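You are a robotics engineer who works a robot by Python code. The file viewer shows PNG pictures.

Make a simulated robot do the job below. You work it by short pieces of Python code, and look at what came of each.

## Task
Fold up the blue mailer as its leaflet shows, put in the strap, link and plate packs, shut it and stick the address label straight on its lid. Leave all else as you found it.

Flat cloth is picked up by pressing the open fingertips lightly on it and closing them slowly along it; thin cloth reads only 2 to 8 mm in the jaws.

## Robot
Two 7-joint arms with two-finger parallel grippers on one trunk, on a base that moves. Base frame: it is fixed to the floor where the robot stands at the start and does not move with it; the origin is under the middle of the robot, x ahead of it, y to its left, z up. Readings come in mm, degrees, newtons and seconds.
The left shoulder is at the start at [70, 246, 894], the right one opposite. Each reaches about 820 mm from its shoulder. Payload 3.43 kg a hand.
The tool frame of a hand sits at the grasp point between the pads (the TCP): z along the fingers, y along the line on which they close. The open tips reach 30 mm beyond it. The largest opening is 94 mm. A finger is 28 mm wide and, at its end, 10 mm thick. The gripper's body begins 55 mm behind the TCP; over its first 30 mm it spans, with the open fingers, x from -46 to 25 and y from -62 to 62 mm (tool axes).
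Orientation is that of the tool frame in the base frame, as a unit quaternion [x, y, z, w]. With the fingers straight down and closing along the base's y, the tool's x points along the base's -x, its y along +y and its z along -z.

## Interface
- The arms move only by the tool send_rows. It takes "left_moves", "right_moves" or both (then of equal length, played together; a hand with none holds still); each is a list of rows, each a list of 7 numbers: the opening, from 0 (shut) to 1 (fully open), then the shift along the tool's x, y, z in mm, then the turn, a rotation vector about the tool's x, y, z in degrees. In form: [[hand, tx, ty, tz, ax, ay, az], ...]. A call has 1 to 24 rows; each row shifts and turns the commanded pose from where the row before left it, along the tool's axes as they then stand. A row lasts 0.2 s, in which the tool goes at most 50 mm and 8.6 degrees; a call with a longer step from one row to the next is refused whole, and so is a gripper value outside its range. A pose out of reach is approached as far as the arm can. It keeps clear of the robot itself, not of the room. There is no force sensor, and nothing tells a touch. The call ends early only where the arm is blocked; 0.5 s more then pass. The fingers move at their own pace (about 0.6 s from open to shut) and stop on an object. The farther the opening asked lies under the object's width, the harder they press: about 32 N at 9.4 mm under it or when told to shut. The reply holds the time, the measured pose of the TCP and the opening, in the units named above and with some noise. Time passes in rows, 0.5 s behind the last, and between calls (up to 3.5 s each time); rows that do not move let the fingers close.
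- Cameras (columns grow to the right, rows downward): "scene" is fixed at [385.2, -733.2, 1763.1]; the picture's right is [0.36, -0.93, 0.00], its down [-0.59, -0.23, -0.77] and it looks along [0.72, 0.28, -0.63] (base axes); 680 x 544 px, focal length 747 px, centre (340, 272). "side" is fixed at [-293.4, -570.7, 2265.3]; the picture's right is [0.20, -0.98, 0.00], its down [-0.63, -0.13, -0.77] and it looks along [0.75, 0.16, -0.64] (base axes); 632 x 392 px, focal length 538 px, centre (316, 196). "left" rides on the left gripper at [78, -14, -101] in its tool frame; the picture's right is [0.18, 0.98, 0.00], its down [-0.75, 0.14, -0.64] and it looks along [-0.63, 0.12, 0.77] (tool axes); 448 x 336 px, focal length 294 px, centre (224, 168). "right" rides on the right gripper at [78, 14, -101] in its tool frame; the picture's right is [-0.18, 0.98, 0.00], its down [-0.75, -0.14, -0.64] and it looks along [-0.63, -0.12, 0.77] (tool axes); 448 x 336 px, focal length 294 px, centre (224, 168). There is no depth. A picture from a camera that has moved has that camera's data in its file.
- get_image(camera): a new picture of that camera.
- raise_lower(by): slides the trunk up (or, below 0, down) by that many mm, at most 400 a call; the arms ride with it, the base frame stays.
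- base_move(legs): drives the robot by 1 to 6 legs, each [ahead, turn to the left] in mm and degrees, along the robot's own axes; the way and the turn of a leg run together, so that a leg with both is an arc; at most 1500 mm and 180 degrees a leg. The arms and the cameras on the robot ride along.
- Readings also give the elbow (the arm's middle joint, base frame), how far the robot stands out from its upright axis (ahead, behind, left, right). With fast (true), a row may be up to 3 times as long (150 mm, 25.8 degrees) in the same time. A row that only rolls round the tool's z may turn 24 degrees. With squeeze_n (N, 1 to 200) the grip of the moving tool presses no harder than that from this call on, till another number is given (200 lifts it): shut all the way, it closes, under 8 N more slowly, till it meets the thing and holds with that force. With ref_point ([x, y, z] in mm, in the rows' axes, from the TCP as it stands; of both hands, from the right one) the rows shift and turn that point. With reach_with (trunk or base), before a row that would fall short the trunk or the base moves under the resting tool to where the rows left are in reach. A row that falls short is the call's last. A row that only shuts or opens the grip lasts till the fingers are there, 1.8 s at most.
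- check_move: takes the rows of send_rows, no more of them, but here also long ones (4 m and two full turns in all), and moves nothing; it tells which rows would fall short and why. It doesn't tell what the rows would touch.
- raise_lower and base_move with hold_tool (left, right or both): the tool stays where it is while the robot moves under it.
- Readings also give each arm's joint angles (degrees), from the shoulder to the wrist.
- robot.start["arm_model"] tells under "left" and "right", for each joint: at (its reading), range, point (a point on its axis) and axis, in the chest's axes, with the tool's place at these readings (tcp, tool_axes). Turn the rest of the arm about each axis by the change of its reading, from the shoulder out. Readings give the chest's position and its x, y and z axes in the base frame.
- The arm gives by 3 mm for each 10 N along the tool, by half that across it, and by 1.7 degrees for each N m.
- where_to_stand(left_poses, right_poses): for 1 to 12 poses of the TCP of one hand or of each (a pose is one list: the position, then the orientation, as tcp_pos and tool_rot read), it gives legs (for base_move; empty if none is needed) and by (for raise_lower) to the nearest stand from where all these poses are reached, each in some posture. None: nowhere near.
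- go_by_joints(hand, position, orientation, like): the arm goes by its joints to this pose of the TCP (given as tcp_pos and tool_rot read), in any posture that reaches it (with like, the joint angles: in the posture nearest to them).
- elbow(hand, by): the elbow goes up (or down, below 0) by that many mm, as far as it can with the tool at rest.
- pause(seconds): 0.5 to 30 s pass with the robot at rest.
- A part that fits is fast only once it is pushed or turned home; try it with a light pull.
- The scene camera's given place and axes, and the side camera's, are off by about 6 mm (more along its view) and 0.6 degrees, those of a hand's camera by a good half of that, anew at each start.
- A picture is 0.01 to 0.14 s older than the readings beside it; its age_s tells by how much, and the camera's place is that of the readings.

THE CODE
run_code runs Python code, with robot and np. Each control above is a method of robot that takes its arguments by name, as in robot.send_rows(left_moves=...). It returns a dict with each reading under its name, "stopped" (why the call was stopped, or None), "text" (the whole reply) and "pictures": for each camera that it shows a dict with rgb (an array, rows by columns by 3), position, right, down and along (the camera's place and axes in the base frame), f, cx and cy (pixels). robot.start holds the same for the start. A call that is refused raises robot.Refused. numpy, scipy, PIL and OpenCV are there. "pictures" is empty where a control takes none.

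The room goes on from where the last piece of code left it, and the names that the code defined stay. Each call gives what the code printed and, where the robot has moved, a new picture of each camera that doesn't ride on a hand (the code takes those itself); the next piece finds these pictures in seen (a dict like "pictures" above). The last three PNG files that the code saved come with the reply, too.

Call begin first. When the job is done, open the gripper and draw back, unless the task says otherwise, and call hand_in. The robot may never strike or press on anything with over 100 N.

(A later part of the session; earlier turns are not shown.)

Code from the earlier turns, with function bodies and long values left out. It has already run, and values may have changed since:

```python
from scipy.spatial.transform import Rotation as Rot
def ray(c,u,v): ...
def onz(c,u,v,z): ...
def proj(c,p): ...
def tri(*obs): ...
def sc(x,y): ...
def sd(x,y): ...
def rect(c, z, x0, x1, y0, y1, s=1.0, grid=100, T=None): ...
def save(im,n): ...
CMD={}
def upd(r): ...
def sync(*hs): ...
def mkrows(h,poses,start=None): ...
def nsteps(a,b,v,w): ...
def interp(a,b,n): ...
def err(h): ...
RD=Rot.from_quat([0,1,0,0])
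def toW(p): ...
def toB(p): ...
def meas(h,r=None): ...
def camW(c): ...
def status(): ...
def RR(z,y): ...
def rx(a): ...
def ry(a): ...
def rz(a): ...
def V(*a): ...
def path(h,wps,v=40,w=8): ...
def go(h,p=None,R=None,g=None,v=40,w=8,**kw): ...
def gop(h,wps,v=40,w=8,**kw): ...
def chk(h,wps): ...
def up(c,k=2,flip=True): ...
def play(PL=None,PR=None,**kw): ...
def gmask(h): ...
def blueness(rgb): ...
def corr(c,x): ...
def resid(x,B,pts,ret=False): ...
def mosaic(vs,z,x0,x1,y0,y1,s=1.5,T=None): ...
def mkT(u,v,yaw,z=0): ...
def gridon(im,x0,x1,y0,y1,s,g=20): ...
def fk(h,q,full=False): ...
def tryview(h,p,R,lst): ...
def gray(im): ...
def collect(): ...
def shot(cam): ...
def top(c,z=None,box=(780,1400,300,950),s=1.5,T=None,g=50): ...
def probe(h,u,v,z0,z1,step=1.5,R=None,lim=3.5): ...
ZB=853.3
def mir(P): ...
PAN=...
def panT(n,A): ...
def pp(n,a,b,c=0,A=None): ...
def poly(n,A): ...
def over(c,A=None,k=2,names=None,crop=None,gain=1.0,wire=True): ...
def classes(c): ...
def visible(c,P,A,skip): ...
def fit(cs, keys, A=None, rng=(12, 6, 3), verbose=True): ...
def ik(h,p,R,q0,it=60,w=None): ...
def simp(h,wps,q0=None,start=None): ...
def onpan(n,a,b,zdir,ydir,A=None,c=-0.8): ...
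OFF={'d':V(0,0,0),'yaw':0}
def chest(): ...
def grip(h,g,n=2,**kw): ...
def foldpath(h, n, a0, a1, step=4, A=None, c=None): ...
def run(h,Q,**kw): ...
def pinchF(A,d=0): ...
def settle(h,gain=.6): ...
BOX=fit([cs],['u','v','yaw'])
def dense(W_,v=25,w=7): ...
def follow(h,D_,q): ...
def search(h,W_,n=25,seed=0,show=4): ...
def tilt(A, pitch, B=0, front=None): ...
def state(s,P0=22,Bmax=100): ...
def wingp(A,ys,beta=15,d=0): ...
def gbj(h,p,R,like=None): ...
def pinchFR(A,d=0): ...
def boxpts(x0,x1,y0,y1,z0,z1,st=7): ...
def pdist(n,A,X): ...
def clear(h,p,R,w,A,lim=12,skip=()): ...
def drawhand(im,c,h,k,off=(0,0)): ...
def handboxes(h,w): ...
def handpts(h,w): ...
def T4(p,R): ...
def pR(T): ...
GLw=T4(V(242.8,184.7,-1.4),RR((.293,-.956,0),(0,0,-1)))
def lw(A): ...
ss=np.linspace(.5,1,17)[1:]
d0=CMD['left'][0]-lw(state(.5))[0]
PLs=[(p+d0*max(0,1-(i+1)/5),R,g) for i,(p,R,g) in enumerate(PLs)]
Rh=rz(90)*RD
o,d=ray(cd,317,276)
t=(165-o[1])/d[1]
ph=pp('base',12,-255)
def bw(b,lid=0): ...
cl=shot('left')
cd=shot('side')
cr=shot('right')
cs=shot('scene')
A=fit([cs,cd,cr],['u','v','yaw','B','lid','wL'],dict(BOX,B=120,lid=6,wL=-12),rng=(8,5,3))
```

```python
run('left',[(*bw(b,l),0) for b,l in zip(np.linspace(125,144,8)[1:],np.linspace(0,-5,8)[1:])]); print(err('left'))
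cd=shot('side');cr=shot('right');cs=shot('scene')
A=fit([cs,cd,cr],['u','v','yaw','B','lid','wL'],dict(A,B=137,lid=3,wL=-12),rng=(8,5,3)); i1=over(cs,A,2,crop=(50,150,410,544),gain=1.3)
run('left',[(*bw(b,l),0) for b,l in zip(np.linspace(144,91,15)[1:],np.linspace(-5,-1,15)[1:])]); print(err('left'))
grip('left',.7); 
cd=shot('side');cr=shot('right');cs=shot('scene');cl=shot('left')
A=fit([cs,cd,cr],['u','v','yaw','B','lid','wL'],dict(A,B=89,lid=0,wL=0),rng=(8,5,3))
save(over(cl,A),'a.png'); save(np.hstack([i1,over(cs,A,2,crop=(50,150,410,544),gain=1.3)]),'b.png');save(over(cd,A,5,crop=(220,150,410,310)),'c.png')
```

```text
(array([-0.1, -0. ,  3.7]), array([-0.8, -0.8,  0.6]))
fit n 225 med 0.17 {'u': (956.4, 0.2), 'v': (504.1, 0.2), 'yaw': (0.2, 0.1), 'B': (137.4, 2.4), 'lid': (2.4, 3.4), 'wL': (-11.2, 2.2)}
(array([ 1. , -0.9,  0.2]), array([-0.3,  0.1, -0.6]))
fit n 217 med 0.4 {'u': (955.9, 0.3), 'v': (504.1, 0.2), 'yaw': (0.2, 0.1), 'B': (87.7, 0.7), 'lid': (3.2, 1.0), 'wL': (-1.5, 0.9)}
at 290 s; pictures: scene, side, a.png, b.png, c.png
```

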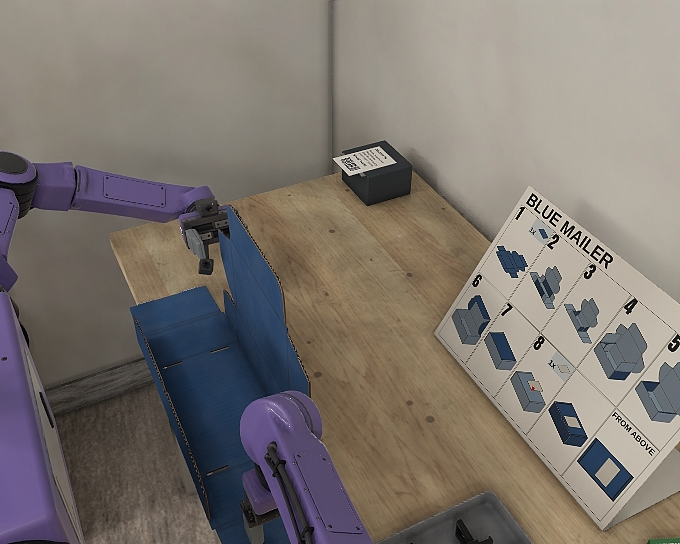

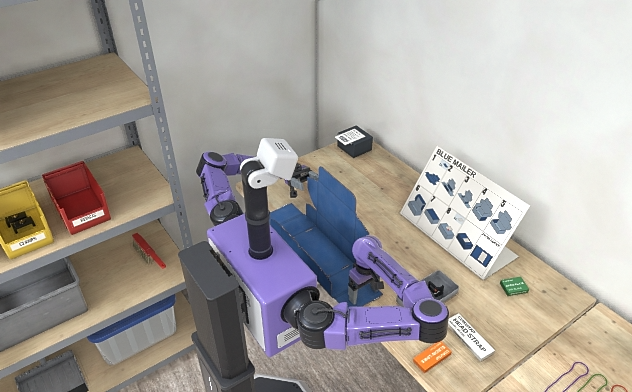

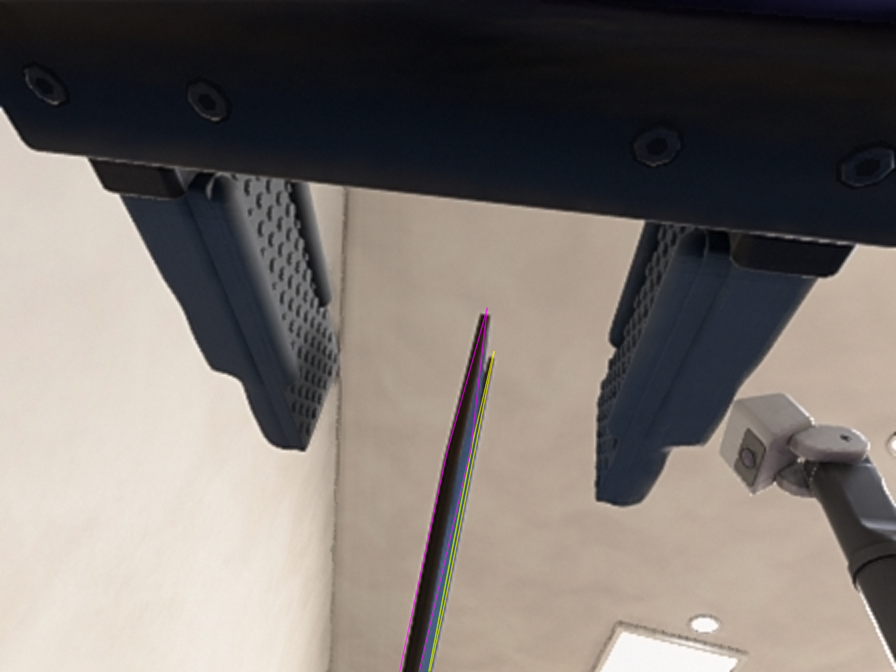

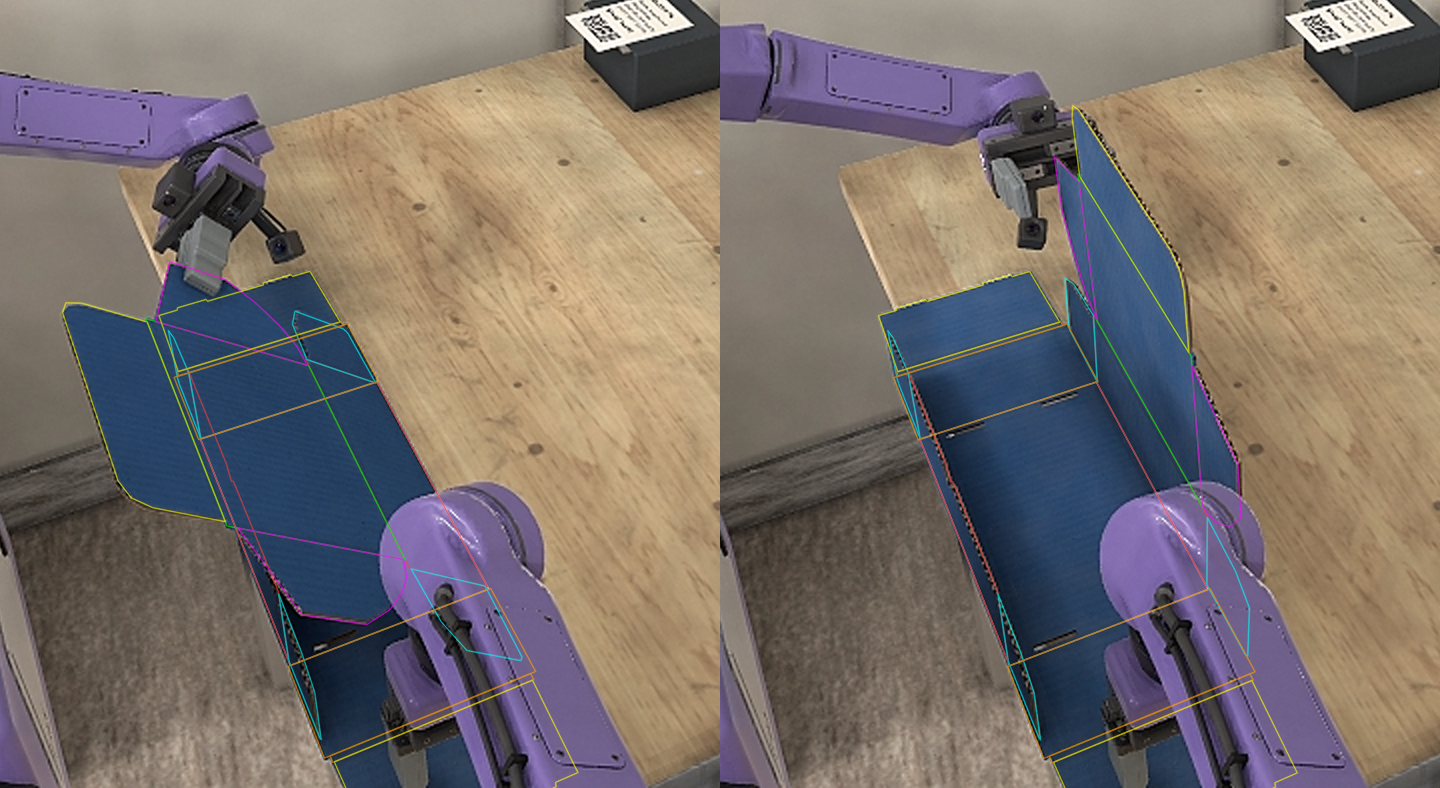

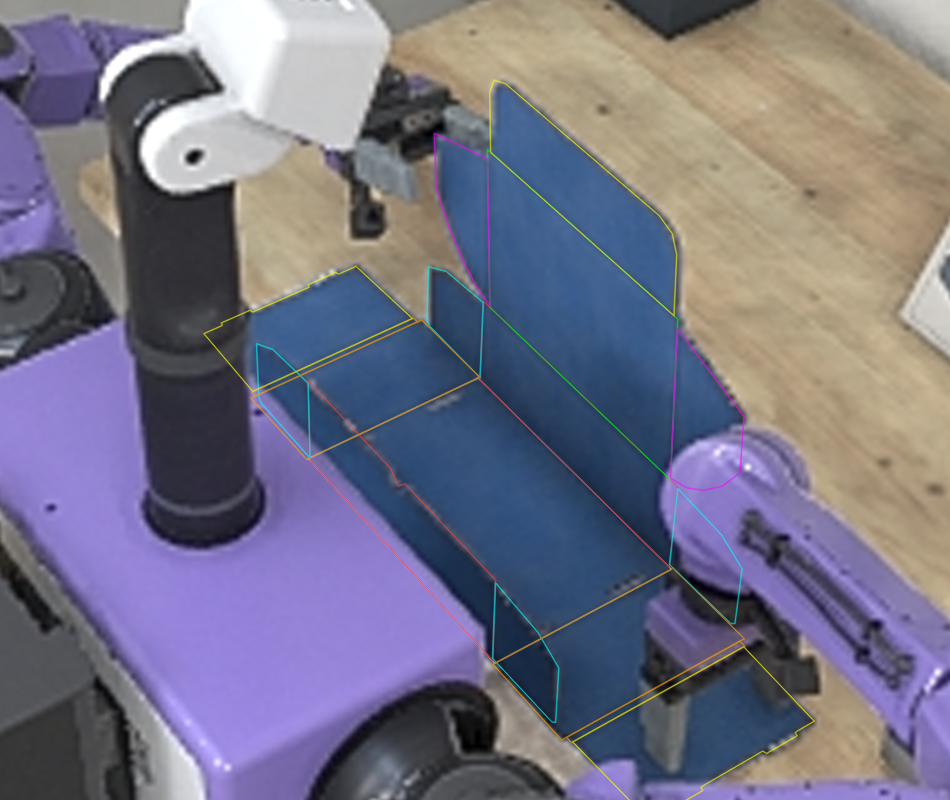

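```python
BOX.update(u=956.0,v=504.1,yaw=0.2,B=88.5,lid=2,wL=-1.5,F=91.5)
def inpoly(n,L):
    a=np.array(PAN[n][2],float);d=np.roll(a,-1,0)-a;b=a+d
    return (((a[:,1]>L[:,None,1])!=(b[:,1]>L[:,None,1]))&(L[:,None,0]<a[:,0]+(L[:,None,1]-a[:,1])*d[:,0]/(d[:,1]+1e-12))).sum(1)%2==1
def pushpose(h,n,A,a,b,R,gap=0,w=0,side=-1,tip=(0,0,30),fing=('f+','f-')):
    T_=panT(n,A); nz=T_[:3,2]*side; p=(T_@V(a,b,0,1))[:3]-R.apply(tip)
    X=R.apply(np.vstack([handpts(h,w)[k] for k in fing])); Ti=np.linalg.inv(T_)
    L=(X+p)@Ti[:3,:3].T+Ti[:3,3]; m=inpoly(n,L); d=(L[m,2]*side).min()
    return p+nz*(-d+(2.8 if side<0 else 0)+gap),R
def earR(sg,th,back=True):
    lean=np.interp(th,[0,60,140],[47,45,33]); fw=np.interp(th,[0,60,140],[-8,0,22])*(1 if back else -1)
    return rz(BOX['yaw'])*rz(sg*fw)*rx(-sg*lean)*RD
def earpose(sg,th,gap=0):
    n='BeL' if sg>0 else 'BeR'; h='left' if sg>0 else 'right'
    return pushpose(h,n,dict(BOX,**{n:th}),76.5+24,sg*(118+52),earR(sg,th),gap)
for th in(0,20,40,60,90,120,140):
    p,R=earpose(1,th); print(th,p,R.apply([0,0,1]),clear('left',p,R,0,dict(BOX,BeL=th),18,skip=('BeL',)))
p,R=earpose(1,0,25); pre=p+V(0,90,60)
W_=[(CMD['left'][0]+V(0,60,0),CMD['left'][1],0),(V(1050,800,1000),R),(pre,R),(p,R)]+[earpose(1,t) for t in(0,45,90,140)]
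print(chk('left',W_)['text']); simp('left',W_);
```

```text
0 [1053.3  696.2  897.3] [-0.1 -0.7 -0.7] {}
20 [1034.1  699.2  898. ] [-0.1 -0.7 -0.7] {}
40 [1013.8  695.1  898.8] [-0.  -0.7 -0.7] {}
60 [995.5 683.3 899.5] [ 0.  -0.7 -0.7] {}
90 [977.8 653.8 901.5] [ 0.1 -0.6 -0.8] {'body:wL': 18}
120 [975.8 625.1 902.9] [ 0.2 -0.6 -0.8] {'body:wL': 17}
140 [980.5 608.2 903.7] [ 0.2 -0.5 -0.8] {'body:wL': 14}
every row is in reach
[1038, 750, 1020] q [102, 78, 50, 74, 73, -136, -61] e 0.0 elb [751, 863, 1103]
[1050, 800, 1000] q [124, 80, 54, 74, 6, -125, 33] e 0.0 elb [741, 864, 1132]
[1078, 786, 957] q [116, 73, 53, 69, 5, -116, 22] e 0.0 elb [772, 854, 1134]
[1078, 696, 897] q [110, 73, 52, 85, -6, -92, 15] e 0.0 elb [777, 853, 1124]
[1053, 696, 897] q [113, 78, 51, 91, -10, -92, 17] e 0.0 elb [750, 863, 1118]
[1009, 693, 899] q [118, 93, 52, 105, -21, -89, 27] e 0.0 elb [686, 874, 1092]
[978, 654, 901] q [118, 103, 55, 123, -39, -81, 45] e 0.0 elb [639, 871, 1069]
[980, 608, 904] q [116, 100, 58, 134, -59, -72, 72] e 0.0 elb [652, 873, 1078]
at 290 s; pictures: scene, side
```

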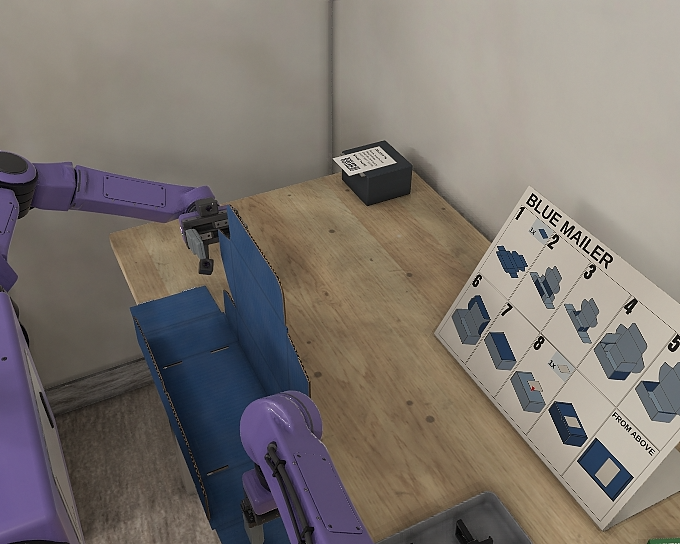

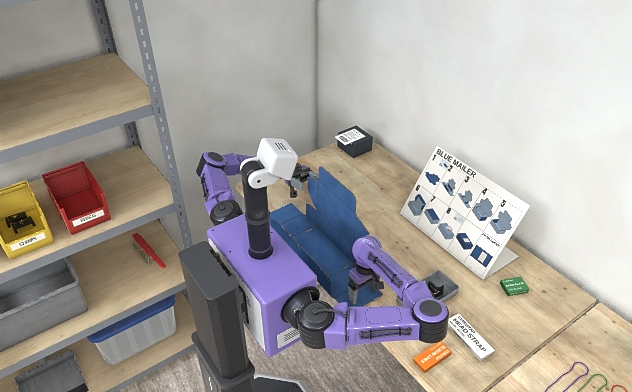

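```python
def hold(h,x_,y_,R=None,g=1.0,press=5.5,zup=1010):
    R=rz(BOX['yaw'])*(R or RD); p=pp('base',x_,y_)
    go(h,[p[0],p[1],zup],R,g); go(h,[p[0],p[1],905],v=20); settle(h); go(h,[p[0],p[1],888],v=8); go(h,[p[0],p[1],883.3-press],v=3); print('hold',h,err(h)[0])
def lift(h,z=1010,v=20):
    p=CMD[h][0].copy(); p[2]+=10; go(h,p,v=5); p[2]=z; go(h,p,v=v)
lift('right'); hold('right',-8,-52)
gop('left',W_[:2],v=25,w=7); r=upd(robot.elbow(hand='left',by=110)); 
gop('left',W_[2:3],v=20); settle('left'); go('left',*W_[3][:2],v=15); status()
cl=shot('left');cs=shot('scene');cd=shot('side')
save(over(cl),'a.png'); save(over(cd,None,5,crop=(220,150,410,310)),'c.png')
```

```text
hold right [-0.9  0.2  5.2]
left [1077.2  695.6  897.6] w 0.0 err [-1.1 -0.6  1. ] [-0.  -0.   0.1] q [136, 47, 2, 85, 29, -84, -12] elb [ 828.6  795.6 1224.2]
right [947.3 452.3 883. ] w 93.6 err [-0.9  0.2  5.2] [-0.  -0.3  0. ] q [120, -8, 63, 97, -41, -69, 108] elb [ 918.9  157.6 1232.8]
base [597.  336.6] 0.3 chest [ 597.5  336.5 1103.1] t 309.6
at 310 s; pictures: scene, side, a.png, c.png
```

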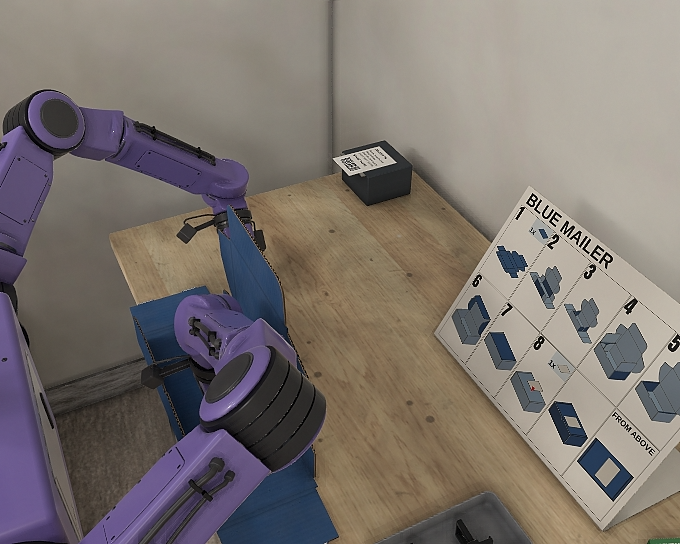

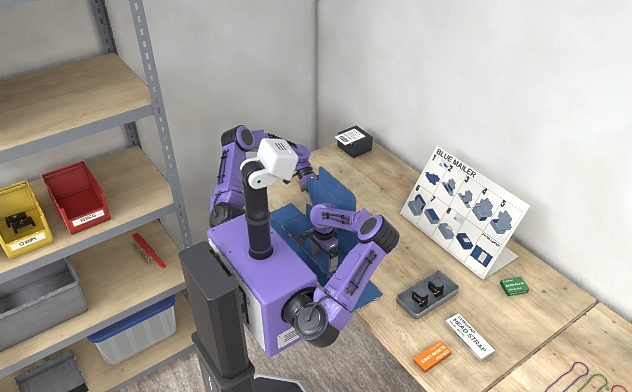

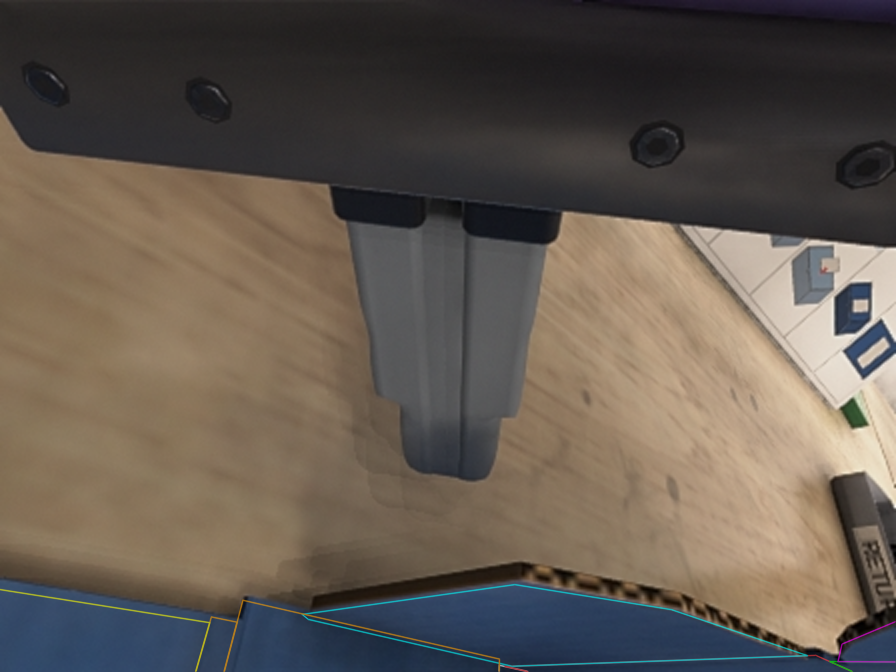

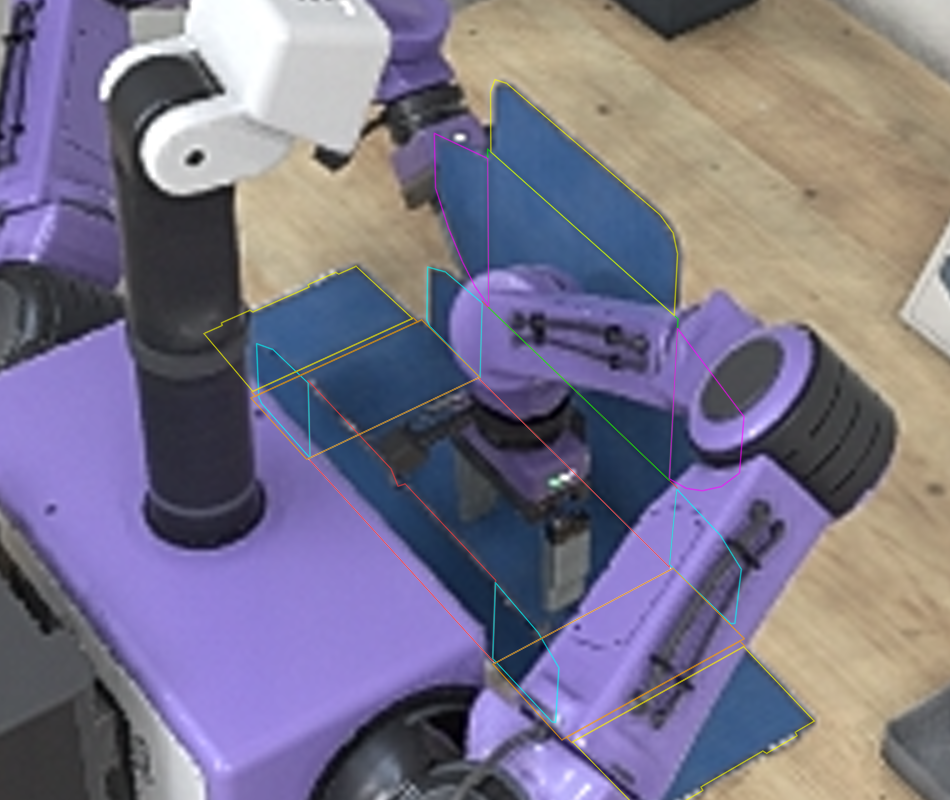

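```python
go('left',*earpose(1,0),v=8)
run('left',[(*earpose(1,t),0) for t in np.linspace(0,60,13)[1:]]); print(err('left'))
i1=over(shot('left'),dict(BOX,BeL=60),1.5); cd=shot('side'); j1=over(cd,dict(BOX,BeL=60),4,crop=(240,150,390,290))
run('left',[(*earpose(1,t),0) for t in np.linspace(60,135,16)[1:]]); print(err('left'))
i2=over(shot('left'),dict(BOX,BeL=135),1.5); cd=shot('side'); j2=over(cd,dict(BOX,BeL=135),4,crop=(240,150,390,290))
run('left',[(*earpose(1,t),0) for t in np.linspace(135,70,9)[1:]])
go('left',[960,660,1010],rz(0)*rx(-10)*RD,1.0,v=20)
cl=shot('left'); i3=over(cl,dict(BOX,BeL=88),1.5)
save(np.vstack([np.hstack([i1,i2]),np.hstack([i3,i3*0])]),'a.png'); save(np.hstack([j1,j2]),'c.png'); status()
```

```text
(array([1.7, 0.7, 1.6]), array([ 0. , -0.1,  0.1]))
(array([1. , 1.1, 1.6]), array([0. , 0.1, 0.3]))
left [ 958.9  658.7 1011.1] w 94.1 err [-1.1 -1.3  1.1] [ 0.2  0.1 -0. ] q [170, -18, -29, 129, 54, -72, -28] elb [ 742.8  506.3 1371.4]
right [946.9 452.5 883. ] w 93.6 err [-1.3  0.4  5.2] [ 0.  -0.1  0.1] q [120, -8, 63, 97, -41, -69, 108] elb [ 921.9  159.1 1229.3]
base [597.  336.6] 0.3 chest [ 597.8  336.  1103.1] t 321.2
at 321 s; pictures: scene, side, a.png, c.png
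```

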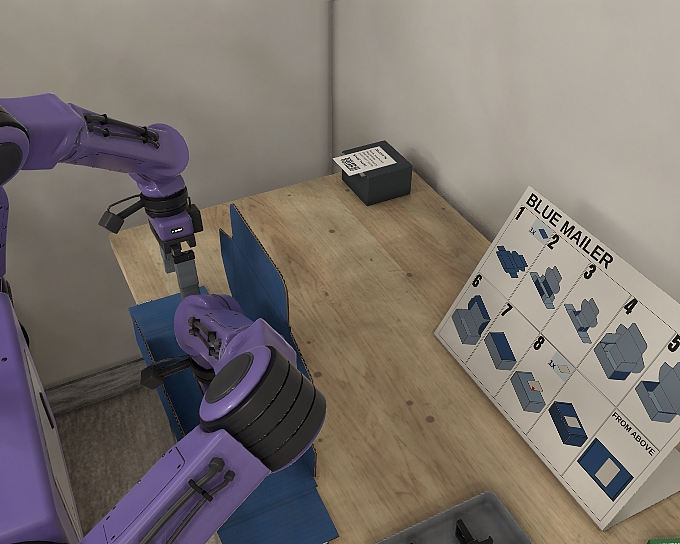

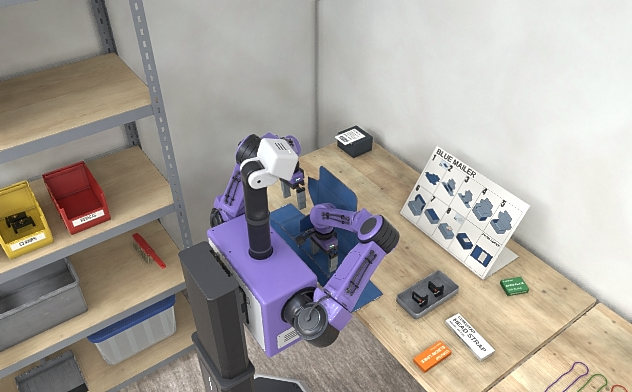

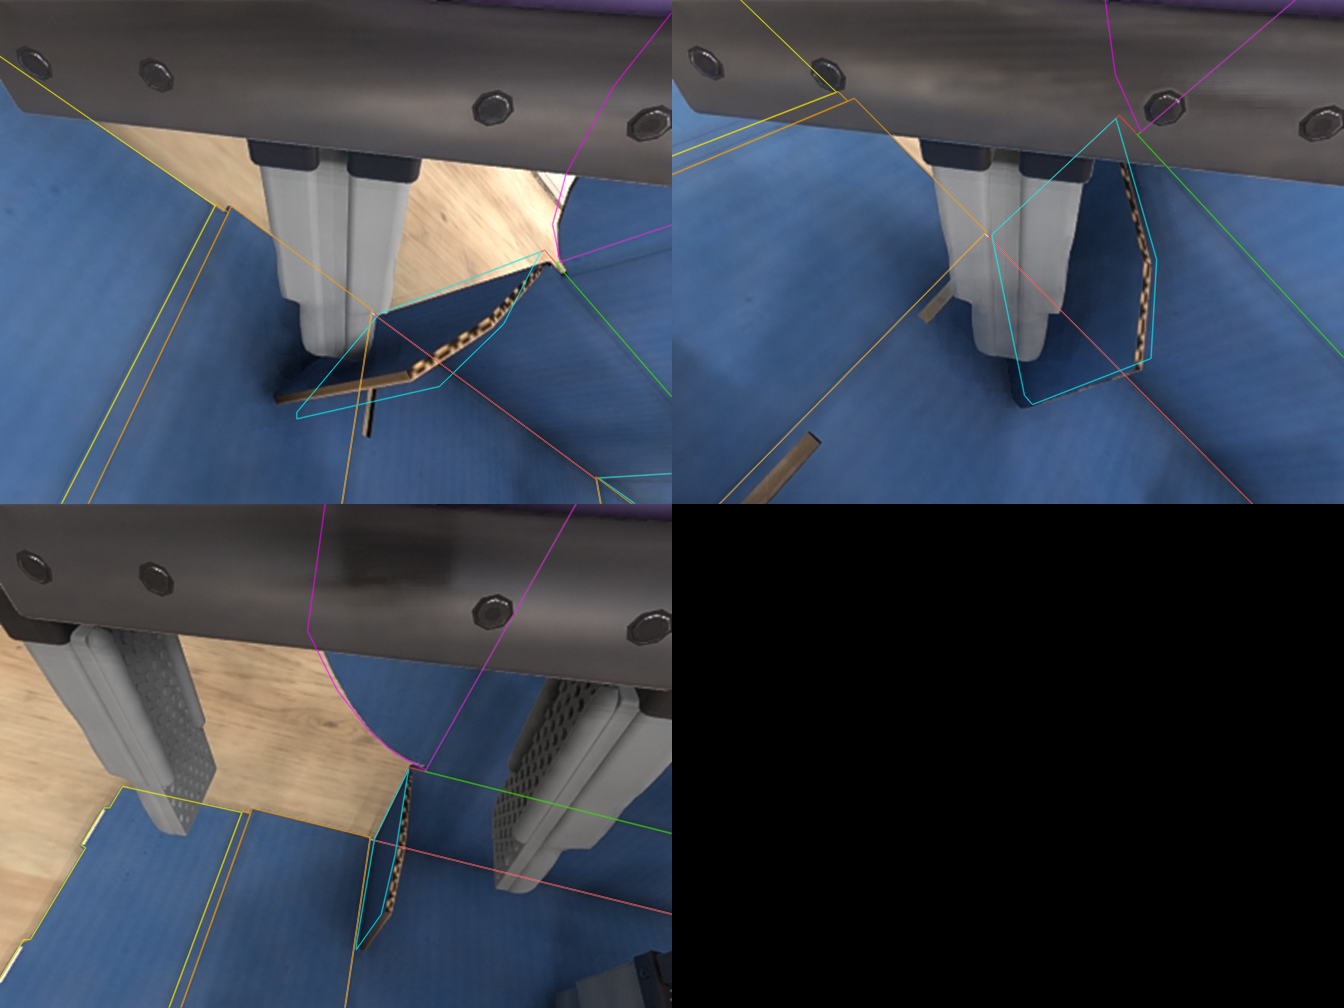

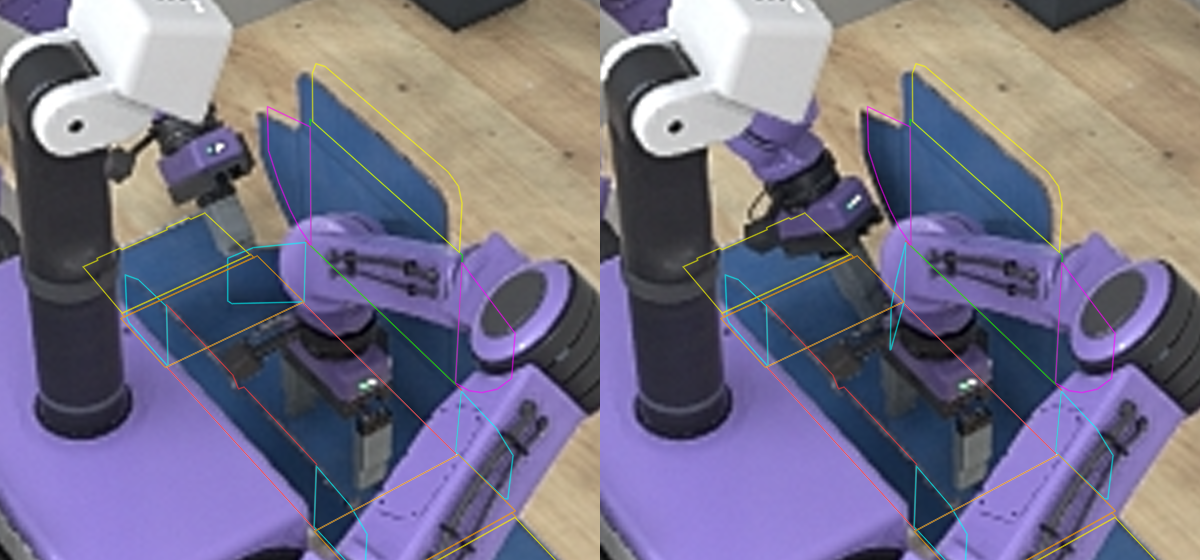

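```python
BOX['BeL']=93
lift('right',1000)
r=upd(robot.base_move(legs=[[-75,0]])); r=upd(robot.raise_lower(by=50)); sync()
r=upd(robot.elbow(hand='left',by=-40)); status()
def fear(sg,th,d=0):
    n='FeL' if sg>0 else 'FeR'
    return onpan(n,-76.5-58-d,sg*(118+50),(1,0,0),(0,0,-sg),dict(BOX,**{n:th}),c=-1.4)
p,R=fear(1,0,70); print(R.apply([1,0,0]))
for th in(0,45,90,140): print(th,clear('left',*fear(1,th),7,dict(BOX,FeL=th),15,skip=('FeL',)))
go('left',p+V(0,0,40),R,.4); print(chk('left',[fear(1,t) for t in(0,45,90,140)])['text'])
go('left',p); settle('left')
cs=shot('scene');cd=shot('side');cl=shot('left');cr=shot('right')
BOX=fit([cs,cd,cl,cr],['u','v','yaw','B','lid'],rng=(5,3))
save(np.hstack([over(cl),over(cr)]),'a.png'); status()
```

```text
left [ 884.8  659.4 1059.3] w 94.1 err [-0.1  0.1  0.3] [0. 0. 0.] q [170, -19, -29, 129, 55, -72, -28] elb [ 668.7  502.9 1421. ]
right [ 873.8  452.9 1050.7] w 93.5 err [0.  0.  0.3] [ 0.  -0.1 -0. ] q [130, -3, 72, 95, -25, -84, 108] elb [ 820.6  133.1 1331.3]
base [522.4 337.5] -0.1 chest [ 524.6  336.4 1151.9] t 327.1
[ 0. -1. -0.]
0 {}
45 {}
90 {}
140 {'f-:F': 11}
EXTRA {'left hand out of reach, approached as far as the arm can': "row 4 (row 4: the arm would meet the robot's body; short by 3.0 mm and 8.0 degrees)"}
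STOPPED None
left [ 882.9  662.1 1051. ] w 37.4 err [0. 0. 0.] [0. 0. 0.] q [170, -20, -28, 131, 54, -67, -8] elb [ 671.5  502.2 1419.5]
right [ 873.6  452.8 1050.8] w 93.5 err [-0.2 -0.1  0.4] [ 0.  -0.1 -0. ] q [130, -3, 72, 95, -25, -84, 108] elb [ 820.6  133.1 1331.3]
base [522.4 337.5] -0.1 chest [ 523.8  335.1 1152.1] t 329.0
Traceback (most recent call last):
  File "code51", line 11, in <module>
    go('left',p+V(0,0,40),R,.4); print(chk('left',[fear(1,t) for t in(0,45,90,140)])['text'])
    ~~^^^^^^^^^^^^^^^^^^^^^^^^^
  File "code6", line 36, in go
    return play(**{'PL' if h=='left' else 'PR':Q},**kw)
  File "code12", line 15, in play
    print('STOPPED',r['stopped']); sync(*[h for h,Q in(('left',PL),('right',PR)) if Q]); status(); raise RuntimeError('stopped')
                                                                                                   ^^^^^^^^^^^^^^^^^^^^^^^^^^^^^
RuntimeError: stopped
at 329 s; pictures: scene, side
```

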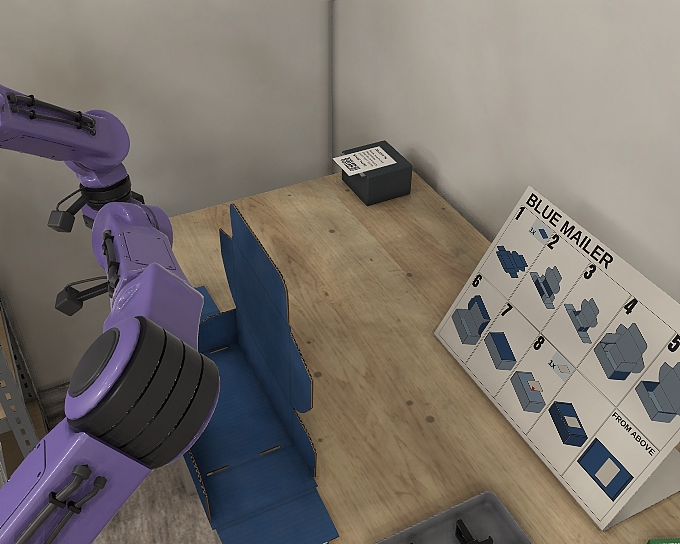

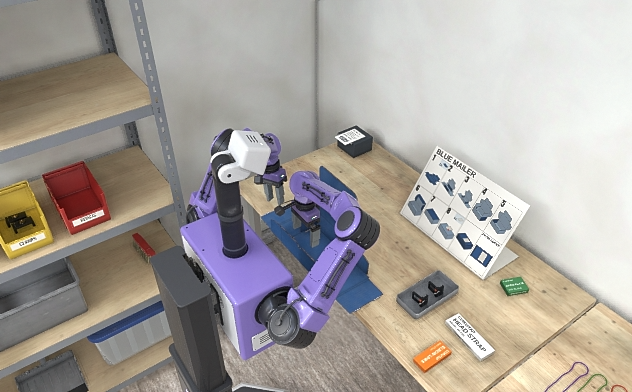

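```python
hold('right',8,-170,R=rz(90)*RD,g=.85,zup=1040)
p,R=fear(1,0,70)
res=search('left',[(p+V(0,0,50),R)]+[fear(1,t) for t in(0,45,90,140)],n=20,show=6)
```

```text
hold right [-1.3 -0.1  5. ]
 margin 1 q0 [169, -17, -24, 131, 41, -58, 67] q1 [151, 12, 4, 128, -18, -32, -20] elb z min 1387
 margin 0 q0 [170, -15, -23, 131, 38, -57, 69] q1 [151, 17, 6, 128, -28, -35, -11] elb z min 1381
 margin 0 q0 [170, -15, -23, 131, 38, -57, 69] q1 [151, 17, 6, 128, -28, -35, -11] elb z min 1381
 margin 0 q0 [166, -23, -27, 131, 50, -62, 61] q1 [151, -13, -5, 128, 38, -33, -66] elb z min 1360
 margin 0 q0 [170, -15, -23, 131, 38, -57, 69] q1 [151, 17, 6, 128, -28, -35, -11] elb z min 1381
at 337 s; pictures: scene, side
```

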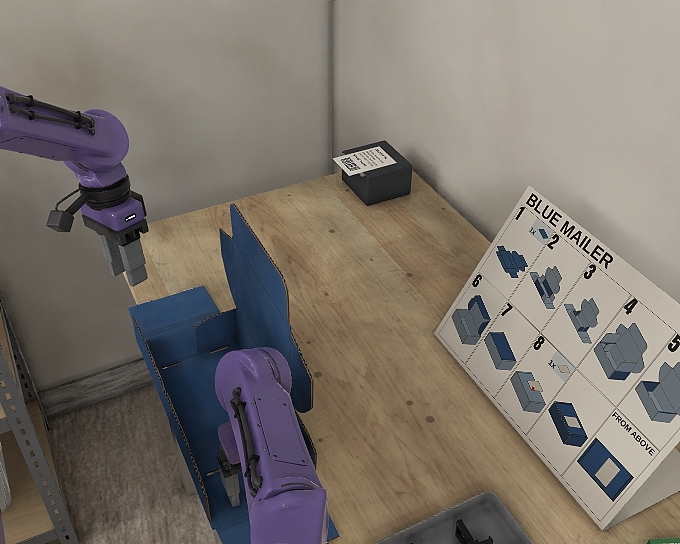

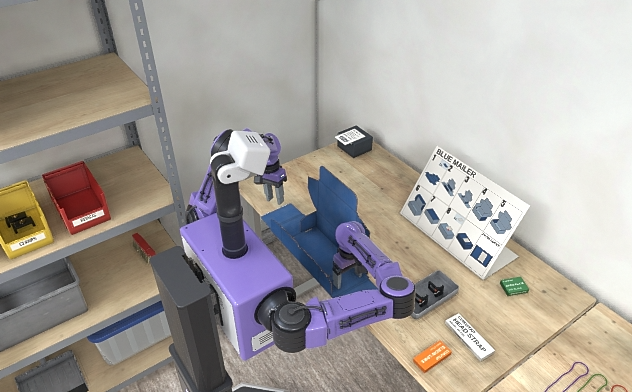

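```python
for d in(V(0,0,0),V(0,0,80),V(-60,0,40)):
    OFF['d']=d; print(d); res=search('left',[(p,R)]+[fear(1,t) for t in(0,45,90,140)],n=30,show=4)
OFF['d']=V(0,0,0)
```

```text
[0. 0. 0.]
 margin 8 q0 [161, -15, -23, 133, 44, -48, 59] q1 [152, 6, 2, 128, -5, -30, -31] elb z min 1386
 margin 2 q0 [91, 91, 93, 133, -48, -115, 170] q1 [80, 71, 91, 128, -64, -104, 40] elb z min 1132
 margin 2 q0 [168, 4, -16, 133, 9, -42, 86] q1 [149, 31, 12, 128, -45, -46, 7] elb z min 1352
 margin 2 q0 [168, 5, -16, 133, 8, -42, 86] q1 [149, 31, 12, 128, -45, -46, 7] elb z min 1351
[ 0.  0. 80.]
 margin 12 q0 [153, 9, -15, 132, 1, -25, 84] q1 [134, 23, 10, 123, -55, -30, 9] elb z min 1397
 margin 12 q0 [153, 9, -15, 132, 3, -25, 83] q1 [134, 22, 9, 123, -54, -29, 8] elb z min 1399
 margin 12 q0 [153, 7, -15, 132, 7, -25, 80] q1 [134, 20, 8, 123, -51, -28, 5] elb z min 1403
 margin 12 q0 [155, 15, -13, 132, -13, -27, 97] q1 [132, 31, 14, 123, -63, -38, 16] elb z min 1380
[-60.   0.  40.]
 margin 17 q0 [143, 71, 28, 120, -55, -89, 155] q1 [110, 56, 51, 113, -64, -79, 25] elb z min 1237
 margin 17 q0 [153, 6, -13, 120, 11, -40, 86] q1 [135, 26, 15, 113, -41, -44, 0] elb z min 1358
 margin 16 q0 [154, 7, -12, 120, 9, -40, 88] q1 [135, 27, 16, 113, -42, -45, 1] elb z min 1355
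 margin 15 q0 [155, 12, -10, 120, -1, -40, 95] q1 [133, 32, 20, 113, -48, -50, 7] elb z min 1341
at 337 s; pictures: none, as the robot has not moved
```

```python
lift('right',1000)
r=upd(robot.base_move(legs=[[-60,0]])); r=upd(robot.raise_lower(by=40)); sync()
q,e=ik('left',p+V(0,0,30),R,[150,35,5,120,-25,-60,120]); print(q,e)
gbj('left',p+V(0,0,30),R,q)
hold('right',8,-170,R=rz(90)*RD,g=.85,zup=1040)
print(chk('left',[fear(1,t) for t in(0,45,90,140)])['text'])
go('left',p,R,.4); settle('left')
cs=shot('scene');cd=shot('side');cl=shot('left');cr=shot('right')
BOX=fit([cs,cd,cl,cr],['u','v','yaw','B','lid'],rng=(5,3))
save(np.hstack([over(cl),over(cr)]),'a.png'); status()
```

```text
[162.9  33.2  -2.2 120.7 -28.3 -56.9 125. ] 2.1603678230216658e-05
hold right [ 0.3 -0.8  5. ]
every row is in reach
fit n 321 med 0.34 {'u': (954.9, 0.2), 'v': (504.8, 0.3), 'yaw': (0.4, 0.1), 'B': (87.0, 0.3), 'lid': (2.4, 0.4)}
left [880.3 671.8 981.3] w 37.4 err [-0.6  0.   0. ] [-0.1  0.   0.1] q [158, 32, -2, 120, -31, -51, 124] elb [ 653.  738. 1403.]
right [964.9 333.3 882.8] w 79.6 err [ 0.3 -0.8  5. ] [ 0.2  0.1 -0.3] q [84, 15, 78, 82, -67, -91, 5] elb [ 819.    43.2 1152.4]
base [466.2 334.6] -0.2 chest [ 461.9  336.  1189.1] t 353.0
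at 353 s; pictures: scene, side, a.png
```

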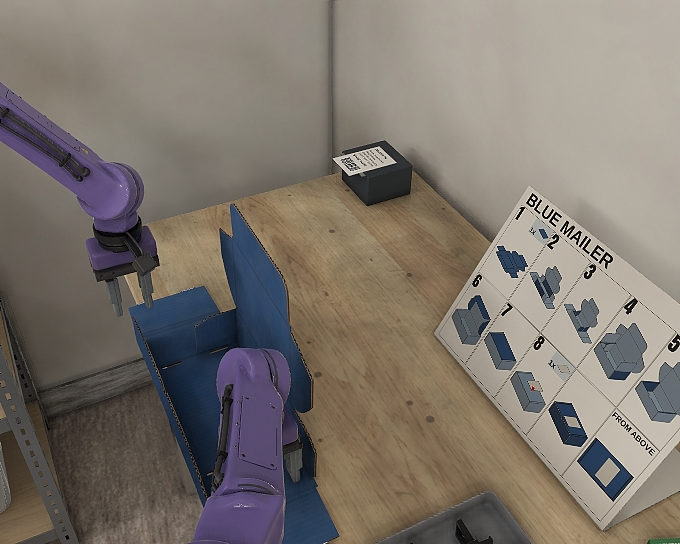

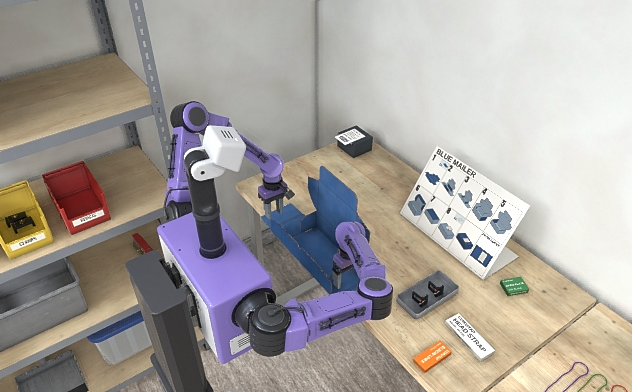

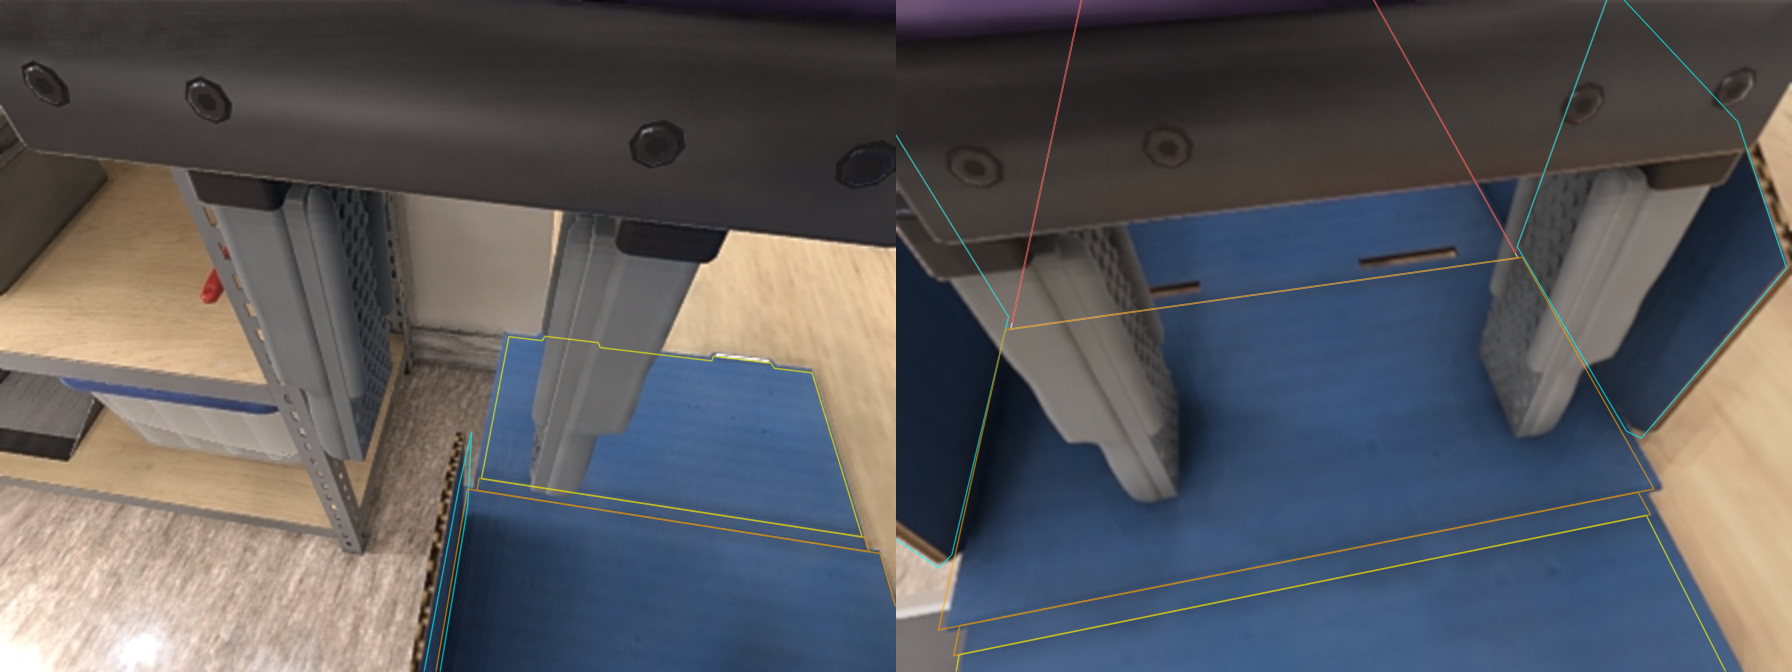

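```python
BOX['F']=89.5
go('left',*fear(1,0),v=12); print(grip('left',0),err('left'))
run('left',[(*fear(1,t),0) for t in np.linspace(0,136,24)[1:]]); print(err('left'))
i1=over(shot('left'),dict(BOX,FeL=136),1.5)
run('left',[(*fear(1,t),0) for t in np.linspace(136,91,9)[1:]]); grip('left',.35)
go('left',fear(1,91)[0]+V(0,0,75),v=15); BOX['FeL']=91
go('left',[950,640,1000],RD,1.0)
cl=shot('left'); i2=over(cl,BOX,1.5); save(np.hstack([i1,i2]),'a.png')
save(top(cl,ZB+68,(860,1060,540,720),4,g=10),'b.png'); status()
```

```text
6.6 (array([-1.1,  1.1, -0.4]), array([ 0. , -0.3, -0.2]))
(array([ 3.4, -3.4,  0.3]), array([ 0.1, -0.5,  0.7]))
left [ 949.4  639.4 1001. ] w 94.1 err [-0.6 -0.6  1. ] [ 0.  -0.1  0.1] q [142, 46, 23, 107, -41, -71, 53] elb [ 686.3  779.8 1342.8]
right [964.9 336.3 883.1] w 79.6 err [0.3 2.2 5.3] [0.3 0.  0.1] q [84, 15, 78, 82, -68, -90, 5] elb [ 818.9   46.2 1155.1]
base [466.2 334.6] -0.2 chest [ 462.8  337.5 1192.6] t 366.5
at 367 s; pictures: scene, side, a.png, b.png
```

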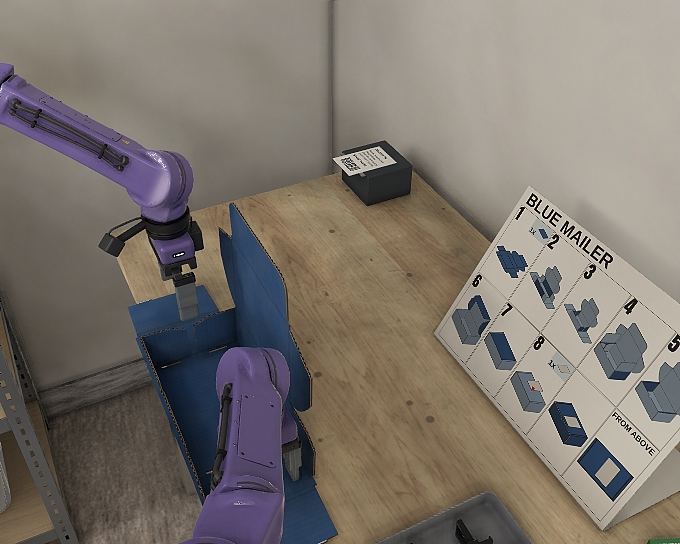

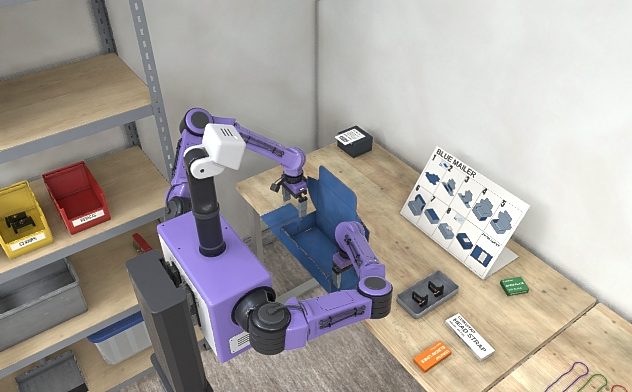

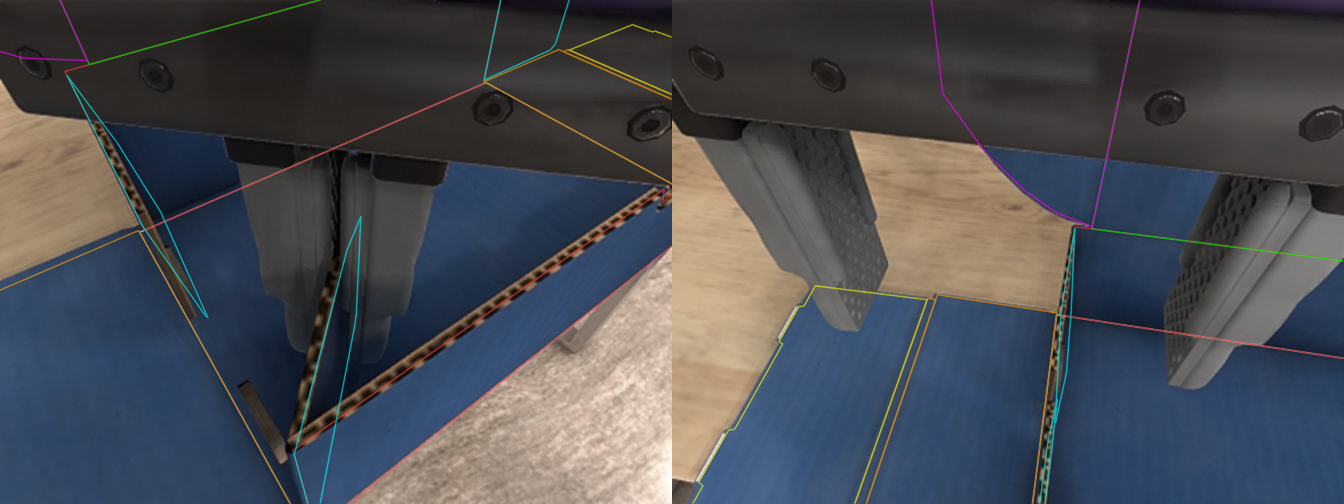

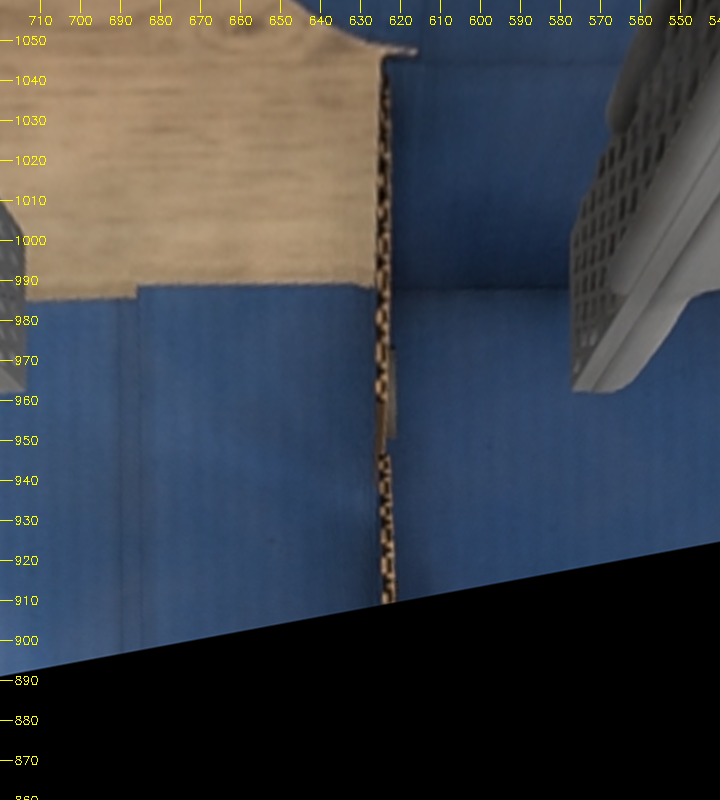

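```python
BOX.update(BeL=90,FeL=90)
lift('right',1000); go('right',[960,230,1000],RD,0)
hold('left',-8,45,g=.9,zup=1000)
cs=shot('scene');cd=shot('side');cl=shot('left');cr=shot('right')
BOX=fit([cs,cd,cr],['u','v','yaw','B','lid'],rng=(5,3))
for th in(0,40,90,120,138):
    p,R=earpose(-1,th); print(th,p,clear('right',p,R,0,dict(BOX,BeR=th),18,skip=('BeR',)))
p,R=earpose(-1,0,25); pre=p+V(0,-70,70)
W_=[(V(1000,220,1000),R),(pre,R),(p,R)]+[earpose(-1,t) for t in(0,45,90,138)]
print(chk('right',W_)['text']); simp('right',W_)
def fear2(sg,th,d=0,ys=1,r=50):
    n='FeL' if sg>0 else 'FeR'
    return onpan(n,-76.5-58-d,sg*(118+r),(1,0,0),(0,0,-sg*ys),dict(BOX,**{n:th}),c=-1.4)
for ys in(1,-1):
    print(ys,[clear('right',*fear2(-1,th,0,ys,46),7,dict(BOX,FeR=th,BeR=90),15,skip=('FeR',)) for th in(0,60,80,100,137)])
    search('right',[fear2(-1,0,70,ys)]+[fear2(-1,t,0,ys) for t in(0,45,90,138)],n=16,show=3)
```

```text
hold left [ 0.8 -0.4  4.9]
fit n 225 med 0.32 {'u': (955.0, 0.3), 'v': (504.3, 0.3), 'yaw': (0.6, 0.1), 'B': (87.0, 0.6), 'lid': (2.4, 0.8)}
0 [1055.8  313.6  896.8] {'f-:SR': 18}
40 [1016.2  314.1  899.3] {}
90 [979.6 355.  902.8] {'body:wR': 18}
120 [977.2 383.7 904.2] {}
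138 [981.  399.  904.8] {'body:wR': 16}
every row is in reach
[1000, 220, 1000] q [86, 48, 86, 88, -27, -73, 37] e 0.0 elb [747, -107, 1174]
[1081, 244, 965] q [82, 29, 87, 57, -22, -82, 30] e 0.0 elb [798, -25, 1152]
[1081, 314, 895] q [75, 16, 86, 46, -25, -75, 24] e 0.0 elb [810, 38, 1117]
[1056, 314, 897] q [76, 23, 85, 58, -28, -69, 26] e 0.001 elb [803, 6, 1121]
[1011, 316, 900] q [79, 32, 79, 80, -39, -52, 36] e 0.001 elb [788, -40, 1139]
[980, 355, 903] q [91, 29, 65, 93, -56, -34, 61] e 0.0 elb [800, -27, 1184]
[981, 399, 905] q [105, 12, 51, 91, -66, -25, 96] e 0.0 elb [817, 52, 1248]
1 [{}, {}, {}, {}, {'f+:F': 11}]
 margin 7 q0 [145, -11, 35, 107, -7, -46, 151] q1 [108, -7, 55, 82, -44, -68, 45] elb z min 1266
 margin 0 q0 [118, 14, 60, 107, 92, 73, -32] q1 [105, -4, 59, 82, 91, 72, -172] elb z min 1251
 margin 0 q0 [123, 11, 55, 107, 99, 68, -32] q1 [106, -5, 57, 82, 94, 70, -172] elb z min 1258
-1 [{}, {}, {'cam:wR': 15}, {'cam:lid': 12, 'cam:wR': 9}, {'f-:F': 11}]
 margin 27 q0 [68, 20, 107, 107, 24, 131, 123] q1 [80, 4, 86, 82, 49, 101, -1] elb z min 1059
 margin 24 q0 [126, 9, 52, 107, -40, -64, 2] q1 [94, 1, 71, 82, -59, -85, -124] elb z min 1201
 margin 24 q0 [127, 9, 52, 107, -40, -64, 2] q1 [94, 1, 71, 82, -59, -85, -124] elb z min 1202
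at 378 s; pictures: scene, side
```

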